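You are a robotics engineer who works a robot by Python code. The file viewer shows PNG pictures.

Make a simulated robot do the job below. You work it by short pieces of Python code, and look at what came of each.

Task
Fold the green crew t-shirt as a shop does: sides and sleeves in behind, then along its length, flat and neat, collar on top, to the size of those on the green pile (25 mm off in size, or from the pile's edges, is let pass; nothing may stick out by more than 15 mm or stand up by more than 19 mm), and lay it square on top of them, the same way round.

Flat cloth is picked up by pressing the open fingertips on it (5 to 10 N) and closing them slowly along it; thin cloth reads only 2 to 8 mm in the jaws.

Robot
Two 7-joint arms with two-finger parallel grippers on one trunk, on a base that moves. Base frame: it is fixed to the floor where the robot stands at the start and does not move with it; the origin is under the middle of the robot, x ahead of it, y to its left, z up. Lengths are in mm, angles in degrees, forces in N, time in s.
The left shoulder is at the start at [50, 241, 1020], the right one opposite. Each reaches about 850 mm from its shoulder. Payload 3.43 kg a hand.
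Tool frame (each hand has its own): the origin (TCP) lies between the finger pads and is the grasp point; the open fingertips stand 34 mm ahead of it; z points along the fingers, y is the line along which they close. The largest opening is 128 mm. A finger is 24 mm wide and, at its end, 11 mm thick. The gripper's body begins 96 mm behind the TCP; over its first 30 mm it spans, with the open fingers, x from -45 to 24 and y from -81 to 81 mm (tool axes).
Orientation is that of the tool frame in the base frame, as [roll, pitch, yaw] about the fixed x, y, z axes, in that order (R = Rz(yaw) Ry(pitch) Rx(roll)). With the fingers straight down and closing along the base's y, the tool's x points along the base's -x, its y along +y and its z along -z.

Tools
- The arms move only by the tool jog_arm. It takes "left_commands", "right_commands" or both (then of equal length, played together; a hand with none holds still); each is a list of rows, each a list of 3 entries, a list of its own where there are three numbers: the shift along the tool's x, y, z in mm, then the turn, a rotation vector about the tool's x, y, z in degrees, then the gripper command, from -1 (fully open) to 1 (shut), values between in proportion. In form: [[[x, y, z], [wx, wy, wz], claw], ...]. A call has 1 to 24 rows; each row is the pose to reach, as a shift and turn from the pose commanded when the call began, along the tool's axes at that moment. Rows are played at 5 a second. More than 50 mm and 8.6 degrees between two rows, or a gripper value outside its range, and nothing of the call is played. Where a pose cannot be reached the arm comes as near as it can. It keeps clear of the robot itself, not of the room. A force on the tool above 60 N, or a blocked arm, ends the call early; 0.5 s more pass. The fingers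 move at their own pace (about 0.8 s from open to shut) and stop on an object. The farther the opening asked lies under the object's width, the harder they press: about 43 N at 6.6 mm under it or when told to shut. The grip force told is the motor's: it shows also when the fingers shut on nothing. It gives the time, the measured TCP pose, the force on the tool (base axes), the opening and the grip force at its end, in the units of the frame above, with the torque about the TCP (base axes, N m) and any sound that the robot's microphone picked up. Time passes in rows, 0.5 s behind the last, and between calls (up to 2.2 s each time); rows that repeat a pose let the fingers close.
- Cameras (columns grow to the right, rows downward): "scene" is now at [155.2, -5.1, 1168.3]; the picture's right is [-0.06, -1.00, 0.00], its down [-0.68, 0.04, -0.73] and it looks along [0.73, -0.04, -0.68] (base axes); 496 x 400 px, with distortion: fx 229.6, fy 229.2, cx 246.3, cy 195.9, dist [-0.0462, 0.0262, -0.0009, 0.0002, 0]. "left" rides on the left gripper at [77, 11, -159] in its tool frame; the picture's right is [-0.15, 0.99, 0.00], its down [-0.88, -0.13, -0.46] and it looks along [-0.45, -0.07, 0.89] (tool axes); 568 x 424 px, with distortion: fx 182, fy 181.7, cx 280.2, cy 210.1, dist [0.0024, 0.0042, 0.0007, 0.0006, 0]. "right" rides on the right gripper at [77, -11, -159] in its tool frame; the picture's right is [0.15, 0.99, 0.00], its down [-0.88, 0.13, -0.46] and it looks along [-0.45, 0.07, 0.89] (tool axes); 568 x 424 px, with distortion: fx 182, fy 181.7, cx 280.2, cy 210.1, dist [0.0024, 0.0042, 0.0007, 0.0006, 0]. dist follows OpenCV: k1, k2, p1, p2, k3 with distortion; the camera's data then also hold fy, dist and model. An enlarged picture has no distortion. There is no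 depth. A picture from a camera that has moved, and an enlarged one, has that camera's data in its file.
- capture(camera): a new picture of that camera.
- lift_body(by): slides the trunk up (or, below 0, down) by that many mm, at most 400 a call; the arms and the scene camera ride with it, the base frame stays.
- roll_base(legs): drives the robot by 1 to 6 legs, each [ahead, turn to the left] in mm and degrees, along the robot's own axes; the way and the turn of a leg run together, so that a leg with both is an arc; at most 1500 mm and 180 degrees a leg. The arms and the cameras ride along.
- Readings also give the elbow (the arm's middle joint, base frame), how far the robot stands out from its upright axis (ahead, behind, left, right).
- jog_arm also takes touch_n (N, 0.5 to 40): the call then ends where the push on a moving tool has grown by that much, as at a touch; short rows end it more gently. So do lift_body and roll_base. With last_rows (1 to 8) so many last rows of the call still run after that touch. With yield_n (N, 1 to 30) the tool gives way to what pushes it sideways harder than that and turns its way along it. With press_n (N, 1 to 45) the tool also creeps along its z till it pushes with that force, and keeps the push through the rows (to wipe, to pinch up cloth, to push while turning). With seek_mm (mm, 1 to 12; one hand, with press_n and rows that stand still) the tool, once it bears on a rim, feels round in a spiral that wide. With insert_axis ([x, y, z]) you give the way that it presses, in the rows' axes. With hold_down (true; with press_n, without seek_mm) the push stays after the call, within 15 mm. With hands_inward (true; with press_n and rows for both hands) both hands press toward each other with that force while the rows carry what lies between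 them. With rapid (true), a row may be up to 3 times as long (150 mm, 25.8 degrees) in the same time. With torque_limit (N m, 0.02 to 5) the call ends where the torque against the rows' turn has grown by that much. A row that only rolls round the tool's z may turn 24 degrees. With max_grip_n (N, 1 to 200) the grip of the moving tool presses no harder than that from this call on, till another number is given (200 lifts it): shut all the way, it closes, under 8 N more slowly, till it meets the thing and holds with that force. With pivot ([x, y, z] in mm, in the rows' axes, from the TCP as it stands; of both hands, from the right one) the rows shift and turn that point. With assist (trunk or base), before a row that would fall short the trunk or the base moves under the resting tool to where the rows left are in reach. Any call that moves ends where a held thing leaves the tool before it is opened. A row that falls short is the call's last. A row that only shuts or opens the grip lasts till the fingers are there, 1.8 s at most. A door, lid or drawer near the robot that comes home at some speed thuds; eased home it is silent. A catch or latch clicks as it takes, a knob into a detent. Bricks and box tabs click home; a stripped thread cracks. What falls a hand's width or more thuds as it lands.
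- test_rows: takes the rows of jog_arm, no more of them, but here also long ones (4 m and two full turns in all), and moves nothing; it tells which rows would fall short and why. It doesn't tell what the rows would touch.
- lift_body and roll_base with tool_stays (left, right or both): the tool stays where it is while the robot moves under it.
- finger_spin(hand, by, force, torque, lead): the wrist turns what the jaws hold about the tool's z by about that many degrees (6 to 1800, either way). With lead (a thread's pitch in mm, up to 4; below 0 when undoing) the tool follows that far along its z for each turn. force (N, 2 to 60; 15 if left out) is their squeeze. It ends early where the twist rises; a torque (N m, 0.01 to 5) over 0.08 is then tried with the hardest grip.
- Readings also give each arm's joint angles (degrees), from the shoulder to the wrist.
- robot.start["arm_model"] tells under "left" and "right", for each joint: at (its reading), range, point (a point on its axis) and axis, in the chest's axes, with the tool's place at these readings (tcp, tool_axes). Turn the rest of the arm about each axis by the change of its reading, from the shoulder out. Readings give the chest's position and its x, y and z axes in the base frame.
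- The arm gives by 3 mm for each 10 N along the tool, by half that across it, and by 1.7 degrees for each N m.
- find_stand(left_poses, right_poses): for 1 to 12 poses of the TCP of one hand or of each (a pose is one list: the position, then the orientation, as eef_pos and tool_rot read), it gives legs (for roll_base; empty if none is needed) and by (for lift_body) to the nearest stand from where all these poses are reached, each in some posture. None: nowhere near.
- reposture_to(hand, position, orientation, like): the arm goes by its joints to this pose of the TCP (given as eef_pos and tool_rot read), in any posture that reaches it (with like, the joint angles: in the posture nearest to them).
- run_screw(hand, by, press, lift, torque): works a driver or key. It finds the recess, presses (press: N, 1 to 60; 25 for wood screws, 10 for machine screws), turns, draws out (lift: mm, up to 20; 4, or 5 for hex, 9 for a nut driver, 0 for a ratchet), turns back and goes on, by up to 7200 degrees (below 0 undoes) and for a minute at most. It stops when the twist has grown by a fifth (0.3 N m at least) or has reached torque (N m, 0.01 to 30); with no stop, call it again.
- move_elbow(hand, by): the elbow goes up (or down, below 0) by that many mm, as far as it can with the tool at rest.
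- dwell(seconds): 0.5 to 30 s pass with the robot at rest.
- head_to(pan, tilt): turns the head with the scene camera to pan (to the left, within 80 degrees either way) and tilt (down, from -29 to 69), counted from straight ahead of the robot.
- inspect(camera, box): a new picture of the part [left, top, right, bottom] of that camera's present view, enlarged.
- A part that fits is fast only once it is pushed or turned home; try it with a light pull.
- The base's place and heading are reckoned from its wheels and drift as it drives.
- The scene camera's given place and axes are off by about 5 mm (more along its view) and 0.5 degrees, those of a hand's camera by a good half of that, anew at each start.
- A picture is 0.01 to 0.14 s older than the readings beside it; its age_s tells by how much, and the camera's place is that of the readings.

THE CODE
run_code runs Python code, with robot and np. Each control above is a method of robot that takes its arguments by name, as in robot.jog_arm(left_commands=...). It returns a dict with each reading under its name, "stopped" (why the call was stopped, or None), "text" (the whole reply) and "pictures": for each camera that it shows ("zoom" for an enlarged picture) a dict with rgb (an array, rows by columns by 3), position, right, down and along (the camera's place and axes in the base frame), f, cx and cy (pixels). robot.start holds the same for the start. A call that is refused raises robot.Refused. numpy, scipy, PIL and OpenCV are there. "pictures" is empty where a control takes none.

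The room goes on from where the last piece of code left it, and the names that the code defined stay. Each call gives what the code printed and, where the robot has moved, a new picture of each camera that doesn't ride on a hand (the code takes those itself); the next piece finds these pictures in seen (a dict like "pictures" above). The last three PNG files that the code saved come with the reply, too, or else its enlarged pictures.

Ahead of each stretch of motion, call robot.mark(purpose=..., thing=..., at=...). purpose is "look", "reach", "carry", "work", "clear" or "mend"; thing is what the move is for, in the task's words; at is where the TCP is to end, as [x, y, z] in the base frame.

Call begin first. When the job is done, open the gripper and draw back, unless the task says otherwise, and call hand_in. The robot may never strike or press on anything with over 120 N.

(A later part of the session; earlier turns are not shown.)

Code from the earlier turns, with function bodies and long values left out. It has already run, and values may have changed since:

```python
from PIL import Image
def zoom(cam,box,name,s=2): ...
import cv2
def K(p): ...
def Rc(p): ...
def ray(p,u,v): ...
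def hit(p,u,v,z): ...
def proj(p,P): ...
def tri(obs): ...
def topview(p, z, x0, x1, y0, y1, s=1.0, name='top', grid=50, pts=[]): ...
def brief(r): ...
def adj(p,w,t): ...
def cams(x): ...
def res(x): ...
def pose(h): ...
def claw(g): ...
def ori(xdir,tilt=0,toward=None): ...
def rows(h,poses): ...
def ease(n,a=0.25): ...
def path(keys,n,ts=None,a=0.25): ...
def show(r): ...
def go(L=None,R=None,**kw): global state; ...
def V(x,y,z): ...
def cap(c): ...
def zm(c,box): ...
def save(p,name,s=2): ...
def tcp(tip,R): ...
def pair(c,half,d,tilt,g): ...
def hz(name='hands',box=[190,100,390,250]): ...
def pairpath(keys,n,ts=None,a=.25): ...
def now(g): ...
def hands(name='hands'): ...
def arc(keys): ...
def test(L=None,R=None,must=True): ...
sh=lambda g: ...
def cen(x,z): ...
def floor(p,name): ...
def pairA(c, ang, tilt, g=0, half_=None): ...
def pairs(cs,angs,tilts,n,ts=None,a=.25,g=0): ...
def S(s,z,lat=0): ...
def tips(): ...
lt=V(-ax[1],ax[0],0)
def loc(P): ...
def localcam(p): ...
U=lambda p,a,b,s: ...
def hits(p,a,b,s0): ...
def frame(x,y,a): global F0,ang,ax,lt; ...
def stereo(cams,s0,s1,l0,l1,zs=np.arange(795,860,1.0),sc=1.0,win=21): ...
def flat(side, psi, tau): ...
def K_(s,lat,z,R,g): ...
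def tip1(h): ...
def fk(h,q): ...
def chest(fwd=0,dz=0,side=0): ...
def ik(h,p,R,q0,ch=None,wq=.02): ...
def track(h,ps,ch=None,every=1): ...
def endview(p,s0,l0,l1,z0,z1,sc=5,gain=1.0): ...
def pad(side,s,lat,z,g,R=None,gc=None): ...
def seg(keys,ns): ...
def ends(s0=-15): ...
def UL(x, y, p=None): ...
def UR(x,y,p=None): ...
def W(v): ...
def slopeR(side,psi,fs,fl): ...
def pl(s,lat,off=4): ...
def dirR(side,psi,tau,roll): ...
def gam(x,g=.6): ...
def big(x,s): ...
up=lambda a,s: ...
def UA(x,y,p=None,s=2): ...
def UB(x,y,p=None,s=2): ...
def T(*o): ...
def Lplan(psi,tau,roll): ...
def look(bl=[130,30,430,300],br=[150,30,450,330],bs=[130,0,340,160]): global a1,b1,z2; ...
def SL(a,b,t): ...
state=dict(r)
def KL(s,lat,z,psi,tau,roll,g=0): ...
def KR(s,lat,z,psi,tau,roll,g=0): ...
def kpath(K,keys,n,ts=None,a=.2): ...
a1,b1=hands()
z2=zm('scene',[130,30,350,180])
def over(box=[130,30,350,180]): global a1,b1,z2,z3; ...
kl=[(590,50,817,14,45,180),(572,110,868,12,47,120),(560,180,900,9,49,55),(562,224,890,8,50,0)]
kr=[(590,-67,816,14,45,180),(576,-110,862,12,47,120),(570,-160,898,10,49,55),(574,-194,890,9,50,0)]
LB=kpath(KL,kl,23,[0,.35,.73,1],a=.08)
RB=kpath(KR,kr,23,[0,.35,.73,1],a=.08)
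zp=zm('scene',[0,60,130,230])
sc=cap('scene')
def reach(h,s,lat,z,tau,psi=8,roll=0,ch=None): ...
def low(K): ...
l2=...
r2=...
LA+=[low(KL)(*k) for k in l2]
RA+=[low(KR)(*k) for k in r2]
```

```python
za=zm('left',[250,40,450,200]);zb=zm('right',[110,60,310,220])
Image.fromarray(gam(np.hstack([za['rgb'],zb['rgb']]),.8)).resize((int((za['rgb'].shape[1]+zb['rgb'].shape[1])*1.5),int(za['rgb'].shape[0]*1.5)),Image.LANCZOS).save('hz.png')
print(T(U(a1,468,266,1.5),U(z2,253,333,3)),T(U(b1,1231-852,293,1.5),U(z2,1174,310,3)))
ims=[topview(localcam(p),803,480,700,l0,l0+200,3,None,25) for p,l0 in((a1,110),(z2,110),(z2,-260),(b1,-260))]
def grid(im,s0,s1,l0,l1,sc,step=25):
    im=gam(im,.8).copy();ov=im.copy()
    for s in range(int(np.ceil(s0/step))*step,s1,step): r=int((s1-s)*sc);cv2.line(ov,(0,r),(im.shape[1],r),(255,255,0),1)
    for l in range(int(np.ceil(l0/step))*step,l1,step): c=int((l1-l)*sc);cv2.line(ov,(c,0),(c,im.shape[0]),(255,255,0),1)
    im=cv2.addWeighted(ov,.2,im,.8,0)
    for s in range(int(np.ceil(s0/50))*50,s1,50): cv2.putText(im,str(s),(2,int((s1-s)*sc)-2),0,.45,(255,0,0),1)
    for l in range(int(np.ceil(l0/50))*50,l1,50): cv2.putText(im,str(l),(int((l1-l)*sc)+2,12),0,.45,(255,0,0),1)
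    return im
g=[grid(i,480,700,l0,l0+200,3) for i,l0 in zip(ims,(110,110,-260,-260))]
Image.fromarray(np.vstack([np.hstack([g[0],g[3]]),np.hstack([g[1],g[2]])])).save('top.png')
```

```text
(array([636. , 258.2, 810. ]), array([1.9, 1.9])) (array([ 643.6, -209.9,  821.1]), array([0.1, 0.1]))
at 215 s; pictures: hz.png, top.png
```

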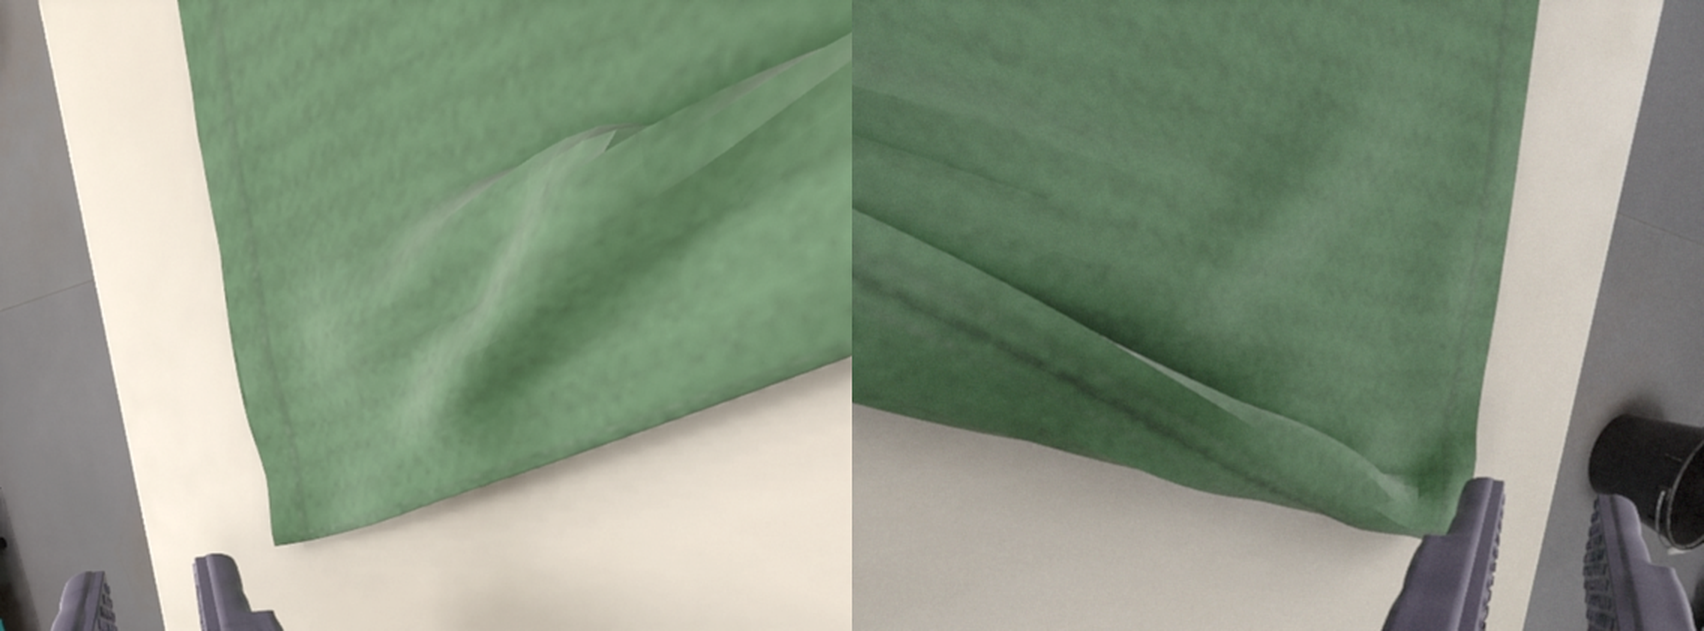

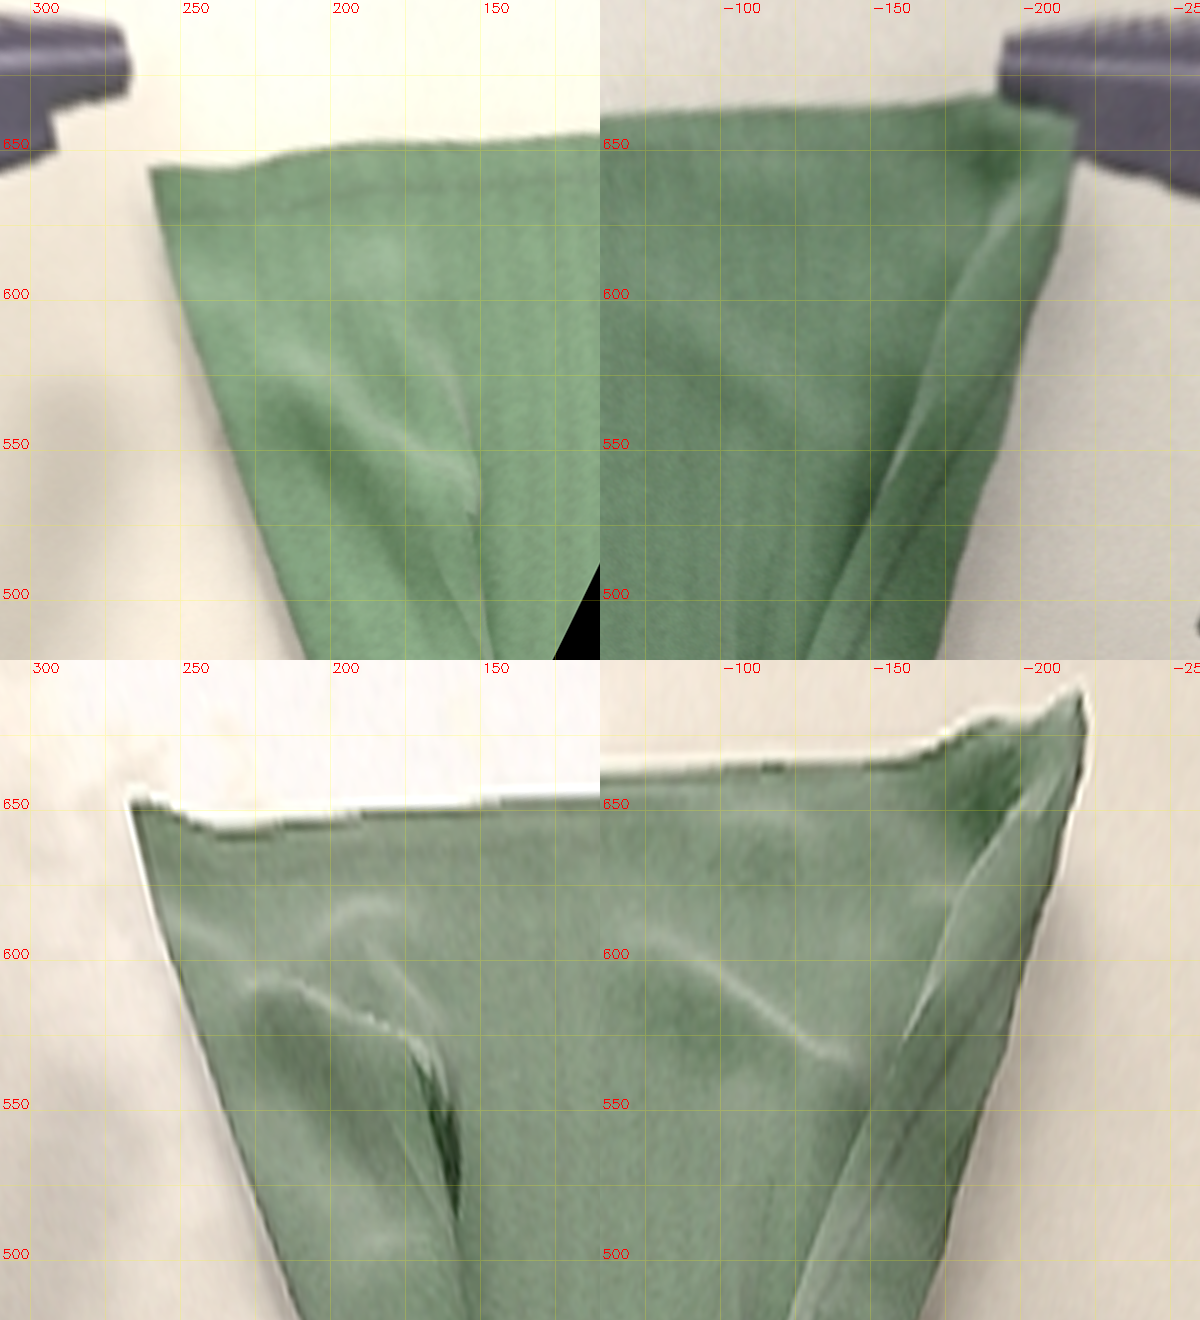

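```python
def withg(K): return lambda s,lat,z,psi,tau,roll,g:K(s,lat,z,psi,tau,roll,g)
tl,tr=tip1('left'),tip1('right');print(tl,tr)
LA=kpath(KL,[(*tl,3,45,0,24),(612,240,870,-2,44,52,50),(624,236,822,-7,42,90,60)],13,[0,.55,1],a=.1)
RA=kpath(KR,[(*tr,6,45,0,24),(616,-187,875,1,44,52,44),(628,-194,826,-6,41,90,50)],13,[0,.55,1],a=.1)
print(max(np.degrees((a[1].inv()*b[1]).magnitude()) for a,b in zip(RA,RA[1:])))
test(LA,RA)
robot.mark(purpose='reach',thing='hem corners of the green t-shirt',at=[float(v) for v in LA[-1][0]])
go(LA,RA)
hz()
z2=zm('scene',[120,20,360,110]);big(gam(z2['rgb'],.7),3).save('z0.png')
```

```text
[608.6 243.6 904.2] [ 610.6 -173.8  902.9]
8.486768171993818
every row is in reach
t 217.8 stopped None
left [1227.0, -286.9, 843.9] [-179.7, -48.4, -81.5] F [0.7, 2.0, -0.5] open 58.7 0.1 q [93.2, 14.9, -97.2, 35.3, -110.8, 47.3, 38.3] elb [1276.0, 178.0, 1005.0]
right [803.4, -300.2, 848.8] [179.9, -48.6, -94.6] F [-0.9, -0.6, 0.8] open 49.6 0.1 q [85.0, 7.1, -66.0, 32.1, -138.6, 55.9, 35.1] elb [713.0, 156.0, 971.0]
{"left joints allow a turn about the tool's z of": [210.0, -140.0], "right joints allow a turn about the tool's z of": [140.0, -210.0], 'trunk travel left (down, up)': [-161.0, 240.0], 'robot x, y, heading': [967.3, 522.5, -88.0], 'stands out': [860.0, 280.0, 360.0, 330.0], 'chest position': [963.8, 523.3, 990.2], 'head pan, tilt': [-0.1, 54.9], 'stops so far': 1}
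at 218 s; pictures: scene, hands.png, z0.png
```

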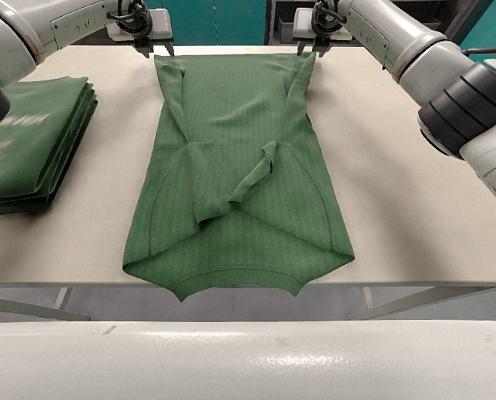

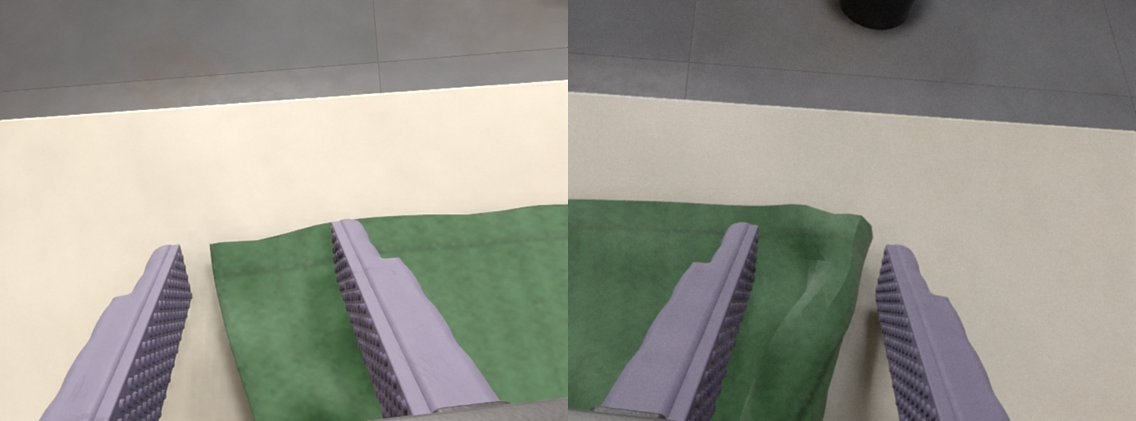

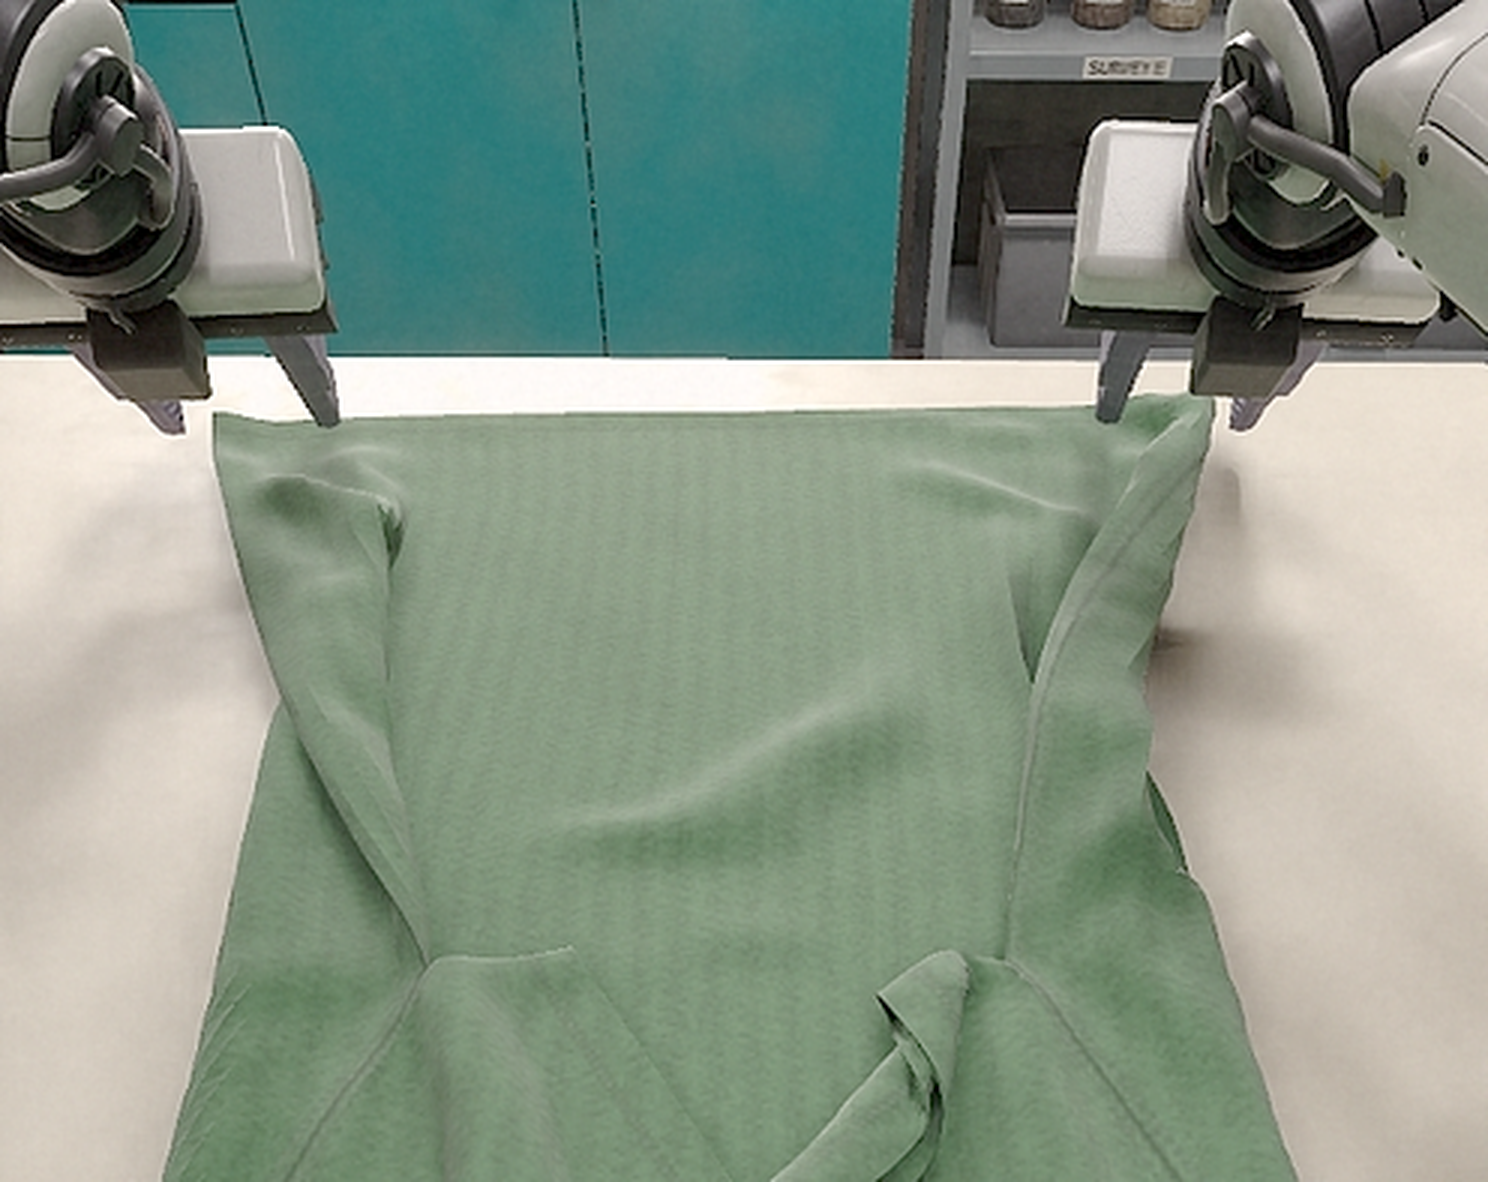

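```python
pl_=pose('left');pr=pose('right')
dn=[float(v) for v in pl_[1].inv().apply([0,0,-1])];print(dn,pr[1].inv().apply([0,0,-1]))
L=[(pl_[0]+V(0,0,-min(3,i+1)),pl_[1],59) for i in range(5)];Rr=[(pr[0]+V(0,0,-min(7,2.5*(i+1))),pr[1],50) for i in range(5)]
go(L,Rr,press_n=6,insert_axis=dn)
print(tip1('left'),tip1('right'))
```

```text
[-0.747798090498532, 0.0034762936361787955, 0.6639171117159919] [-0.75 -0.    0.66]
t 219.1 stopped None
left [1227.1, -287.2, 833.0] [-179.7, -48.5, -81.6] F [0.5, 1.6, 4.2] open 58.5 0.2 q [92.1, 14.9, -97.5, 35.3, -111.4, 46.2, 39.0] elb [1276.0, 178.0, 999.0]
right [803.5, -299.9, 835.3] [179.9, -48.6, -94.6] F [0.1, -1.6, 1.0] open 49.6 0.1 q [83.7, 7.3, -66.4, 32.3, -139.1, 54.8, 35.9] elb [713.0, 157.0, 964.0]
{"left joints allow a turn about the tool's z of": [210.0, -140.0], "right joints allow a turn about the tool's z of": [140.0, -210.0], 'trunk travel left (down, up)': [-161.0, 240.0], 'robot x, y, heading': [967.3, 522.5, -88.0], 'stands out': [860.0, 280.0, 360.0, 330.0], 'chest position': [963.8, 523.5, 990.3], 'head pan, tilt': [-0.1, 54.9], 'stops so far': 1, 'left_mean force': [0.39, 0.98, 2.63], 'right_mean force': [-0.06, -1.16, 0.98]}
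[624.7 235.8 810.5] [ 627.1 -194.   812.8]
at 219 s; pictures: scene
```

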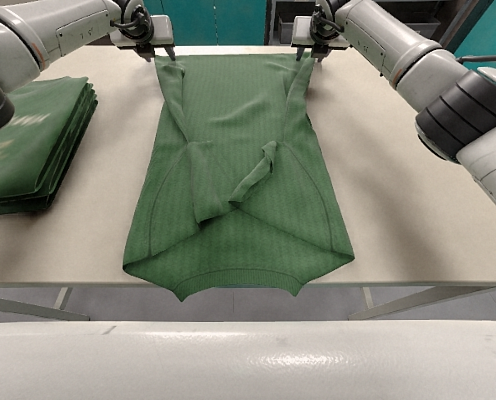

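```python
pl_=pose('left');pr=pose('right')
def inw(R,side): y=R.apply([0,1,0]);y[2]=0;return y*np.sign(-side*(y@lt))/np.linalg.norm(y)
fr=[0,0,.12,.26,.4,.54,.68,.8,1,1]
L=[(pl_[0]+inw(pl_[1],1)*26*f+V(0,0,-.5),pl_[1],58.5*(1-f)) for f in fr]
Rr=[(pr[0]+inw(pr[1],-1)*16*f+V(0,0,-2.5),pr[1],49.6*(1-f)) for f in fr]
go(L,Rr,press_n=6,insert_axis=dn)
print(tip1('left'),tip1('right'));hz();z2=zm('scene',[120,20,360,110]);big(gam(z2['rgb'],.7),3).save('z0.png')
```

```text
t 221.6 stopped None
left [1202.6, -290.4, 832.7] [179.9, -48.6, -81.2] F [2.8, 2.7, 5.7] open 4.4 43.5 q [91.8, 10.8, -97.4, 31.7, -111.6, 46.4, 39.7] elb [1254.0, 174.0, 997.0]
right [819.9, -300.9, 833.9] [-180.0, -49.3, -94.5] F [-2.1, -0.6, 6.7] open 2.9 43.2 q [83.9, 4.7, -67.0, 29.8, -139.9, 53.5, 37.0] elb [727.0, 156.0, 965.0]
{"left joints allow a turn about the tool's z of": [210.0, -130.0], "right joints allow a turn about the tool's z of": [140.0, -210.0], 'trunk travel left (down, up)': [-161.0, 240.0], 'robot x, y, heading': [967.3, 522.5, -88.0], 'stands out': [860.0, 280.0, 340.0, 320.0], 'chest position': [963.8, 524.3, 990.2], 'head pan, tilt': [-0.1, 54.9], 'stops so far': 1}
[627.3 211.2 810.2] [ 628.8 -177.5  811.7]
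at 222 s; pictures: scene, hands.png, z0.png
```

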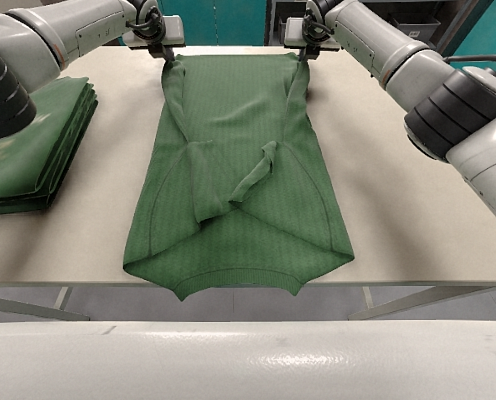

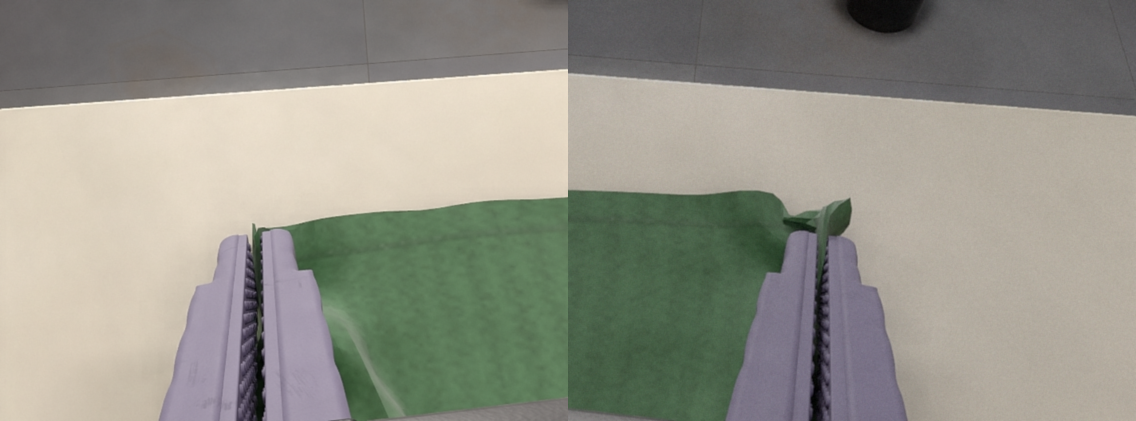

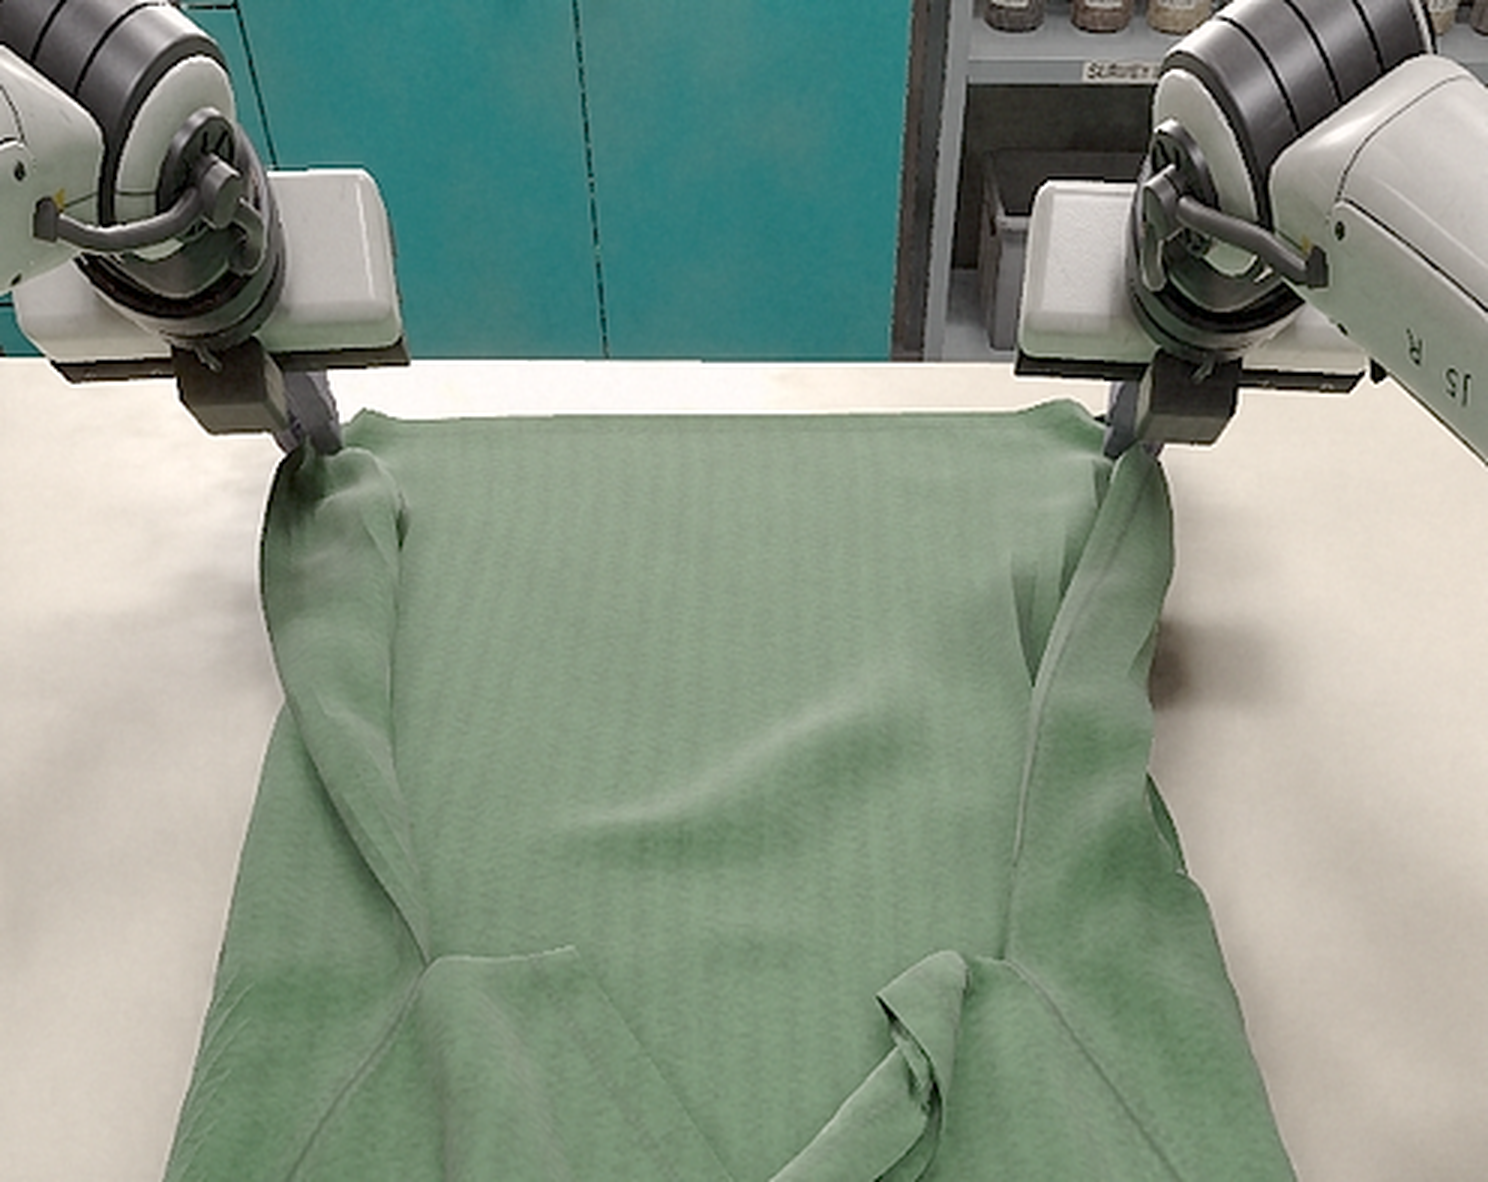

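```python
def outer(K,side):
    def f(s,lat,z,psi,tau,roll,g):
        p,R,_=K(s,lat,z,psi,tau,roll);return (p+inw(R,side)*g/2,R,g)
    return f
KLo,KRo=outer(KL,1),outer(KR,-1)
rf=kpath(KR,[(628.8,-177.5,812,-6,41,90),(632,-150,842,-2,39,90),(636,-112,866,3,37,90),(641,-82,836,7,35,90),(643,-68,819,8,34,90)],10,a=.15)
rs=[KRo(*k) for k in[(643,-67,818,8,34,90,14),(643,-58,818,9,33,90,22),(642,-42,818,10,32,90,22),(641,-26,819,11,32,90,22),(636,-22,838,11,33,90,22),(618,-45,872,10,37,90,22),(596,-80,895,9,42,90,22),(572,-112,908,8,46,90,22)]]
rs+=kpath(withg(KR),[(572,-101,908,8,46,90,22),(500,-160,930,8,60,90,22)],7,a=.1)[:6]
RA=rf+rs
lf=kpath(KL,[(627.3,211.2,810.5,-7,42,90),(632,184,842,-3,40,90),(637,147,868,2,38,90),(642,118,836,5,36,90),(644,104,819,6,35,90)],10,a=.15)
ls=[KLo(*k) for k in[(644,103,818,6,35,90,14),(644,94,817,7,34,90,22),(643,78,816,8,33,90,22),(642,60,816,9,33,90,22),(641,46,818,10,33,90,22),(636,44,838,10,34,90,22),(618,70,874,9,38,90,22)]]
pl_=pose('left');LA=[(pl_[0]+V(0,0,.5),pl_[1],0)]*7+lf+ls
print(len(LA),len(RA));test(LA,RA,must=False)
print([round(loc(a[0])[1]-loc(b[0])[1]) for a,b in zip(LA,RA)])
```

```text
24 24
right hand would fall short: row 14 (row 14: the arm is stretched; short by 8.0 mm and 1.0 degrees; another posture of the arm reaches the last pose; with assist the robot looks for a place from which the rows are in reach)
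[378, 367, 354, 338, 321, 307, 295, 283, 266, 252, 228, 200, 170, 143, 131, 148, 180, 203, 198, 191, 182, 178, 185, 219]
at 222 s; pictures: scene
```

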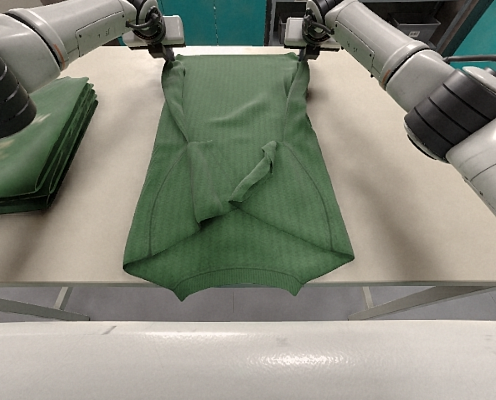

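```python
rs=[KRo(*k) for k in[(643,-67,818,8,33,90,14),(641,-58,817,9,32,90,22),(637,-42,817,10,31,90,22),(633,-26,818,11,31,90,22),(627,-22,838,11,32,90,22),(612,-45,872,10,37,90,22),(592,-80,895,9,42,90,22),(575,-110,905,8,46,90,22)]]
RA=rf+rs;test(R=RA)
robot.mark(purpose='work',thing='right hem flap of the green t-shirt',at=[float(v) for v in rf[-1][0]])
go(R=RA);over([120,20,360,160])
```

```text
every row is in reach
t 225.6 stopped None
left [1202.3, -290.7, 832.7] [179.8, -48.6, -81.2] F [2.3, 2.7, 6.5] open 4.4 43.2 q [91.8, 10.8, -97.4, 31.7, -111.6, 46.4, 39.7] elb [1254.0, 174.0, 997.0]
right [890.3, -246.8, 926.1] [-179.6, -43.9, -80.9] F [0.3, -0.4, -0.1] open 21.9 0.1 q [91.0, 7.8, -64.0, 45.0, -127.7, 69.3, 27.1] elb [710.0, 156.0, 1004.0]
{"right joints allow a turn about the tool's z of": [160.0, -200.0], 'trunk travel left (down, up)': [-161.0, 240.0], 'robot x, y, heading': [967.3, 522.5, -88.0], 'stands out': [860.0, 280.0, 340.0, 340.0], 'chest position': [963.8, 523.9, 990.2], 'head pan, tilt': [-0.1, 54.9], 'stops so far': 1}
at 226 s; pictures: scene, hands.png, top.png, z0.png
```

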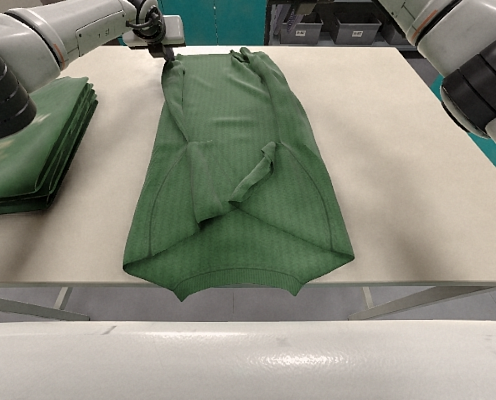

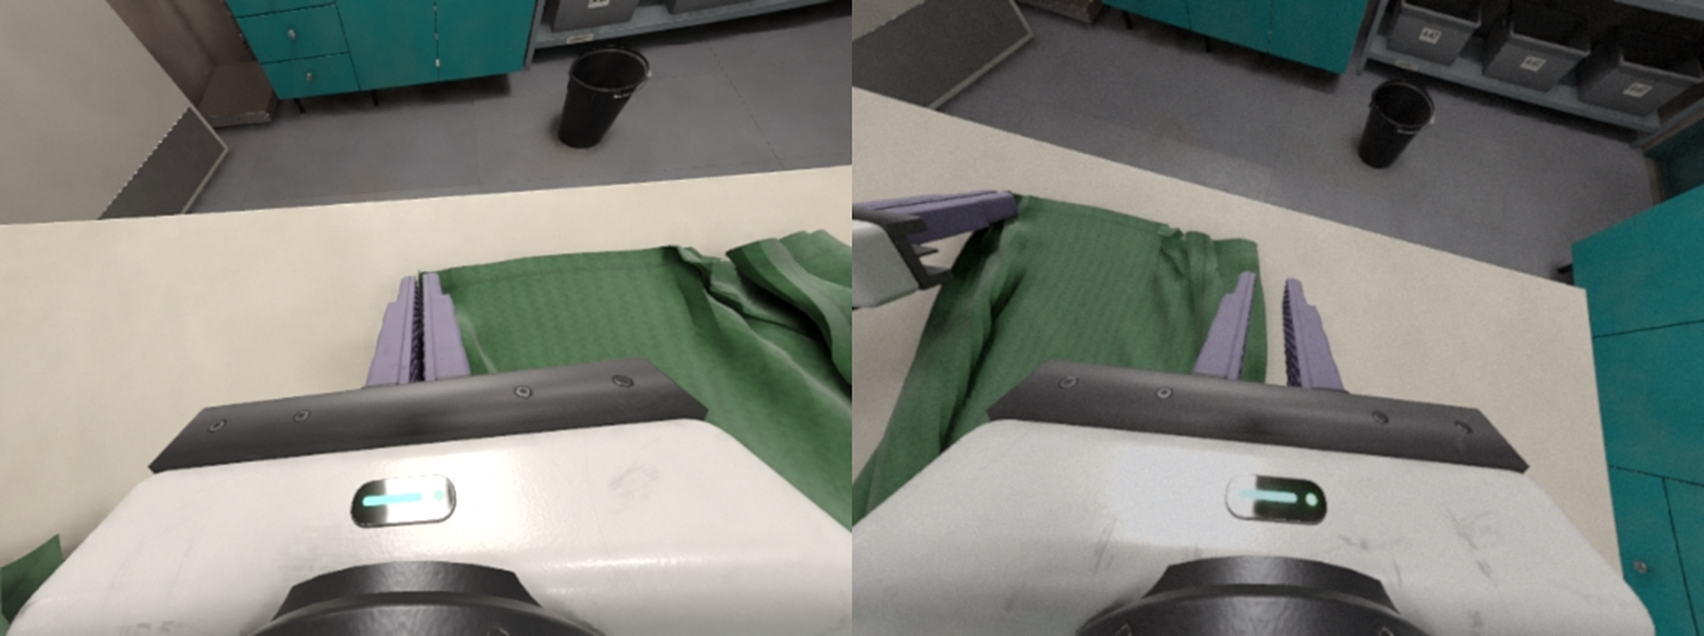

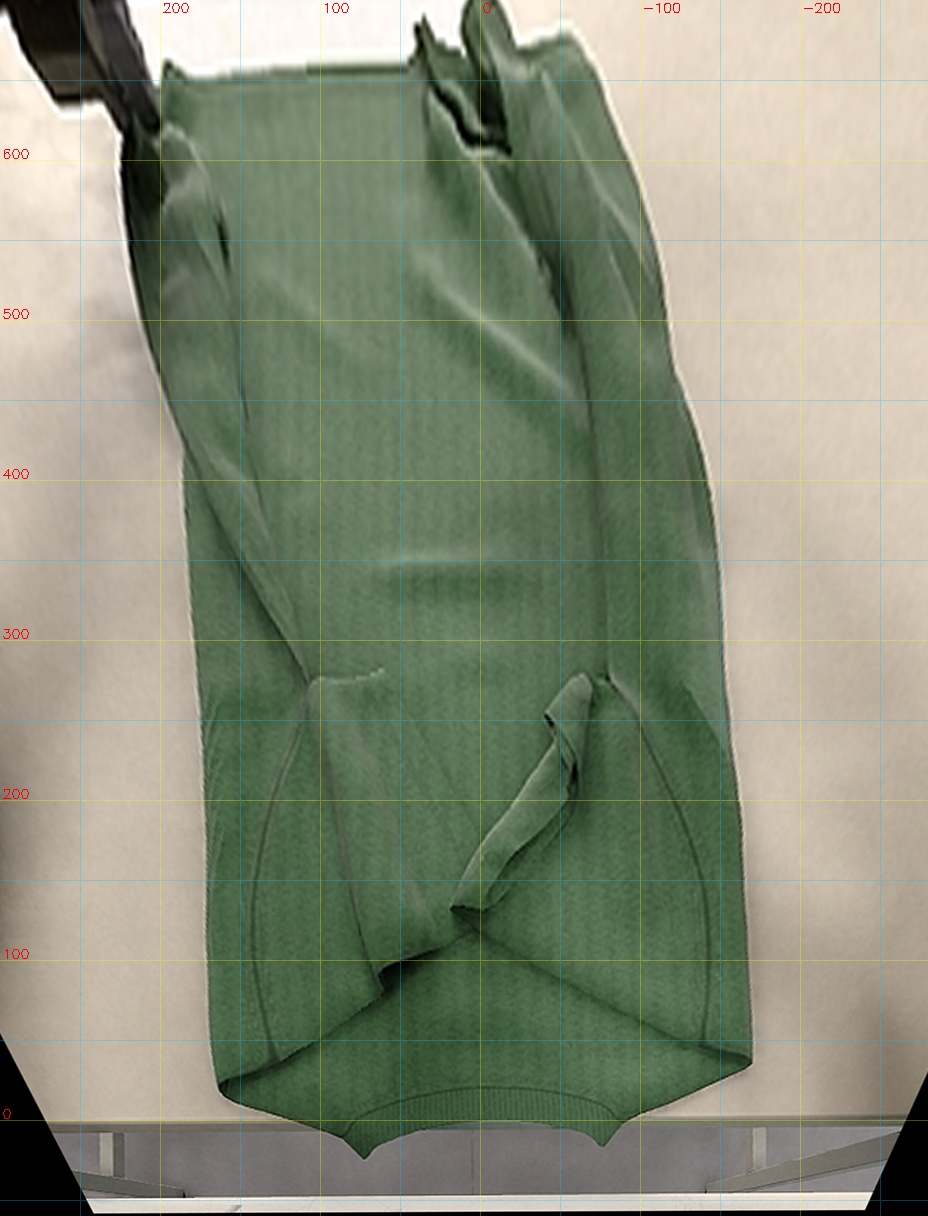

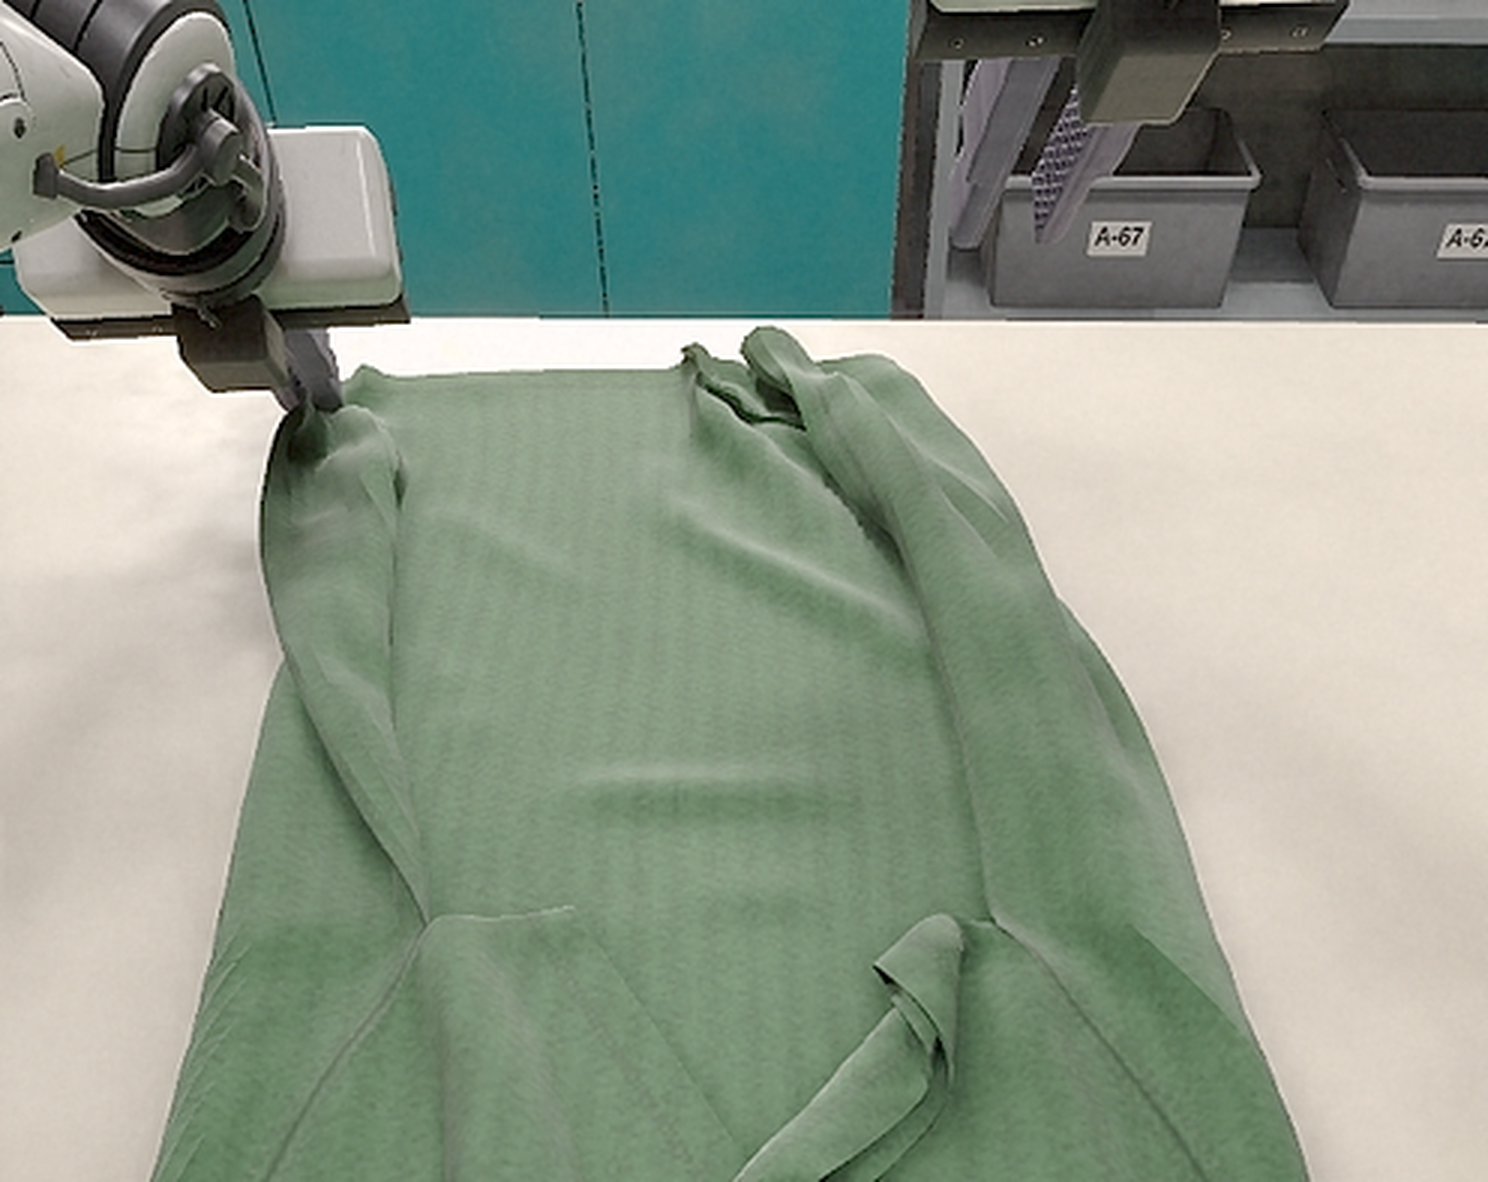

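```python
za=zm('left',[420,130,568,260]);zb=zm('right',[170,125,310,245])
Image.fromarray(gam(np.hstack([za['rgb'][:420],zb['rgb'][:420]]),.7)).resize((int((za['rgb'].shape[1]+zb['rgb'].shape[1])*1.5),630),Image.LANCZOS).save('hz.png')
z2=zm('scene',[205,35,305,110]);big(gam(z2['rgb'],.7),3).save('z0.png')
Image.fromarray(grid(topview(localcam(zb),806,480,700,-160,100,4,None,0),480,700,-160,100,4)).save('top.png')
```

```text
at 226 s; pictures: hz.png, z0.png, top.png
```

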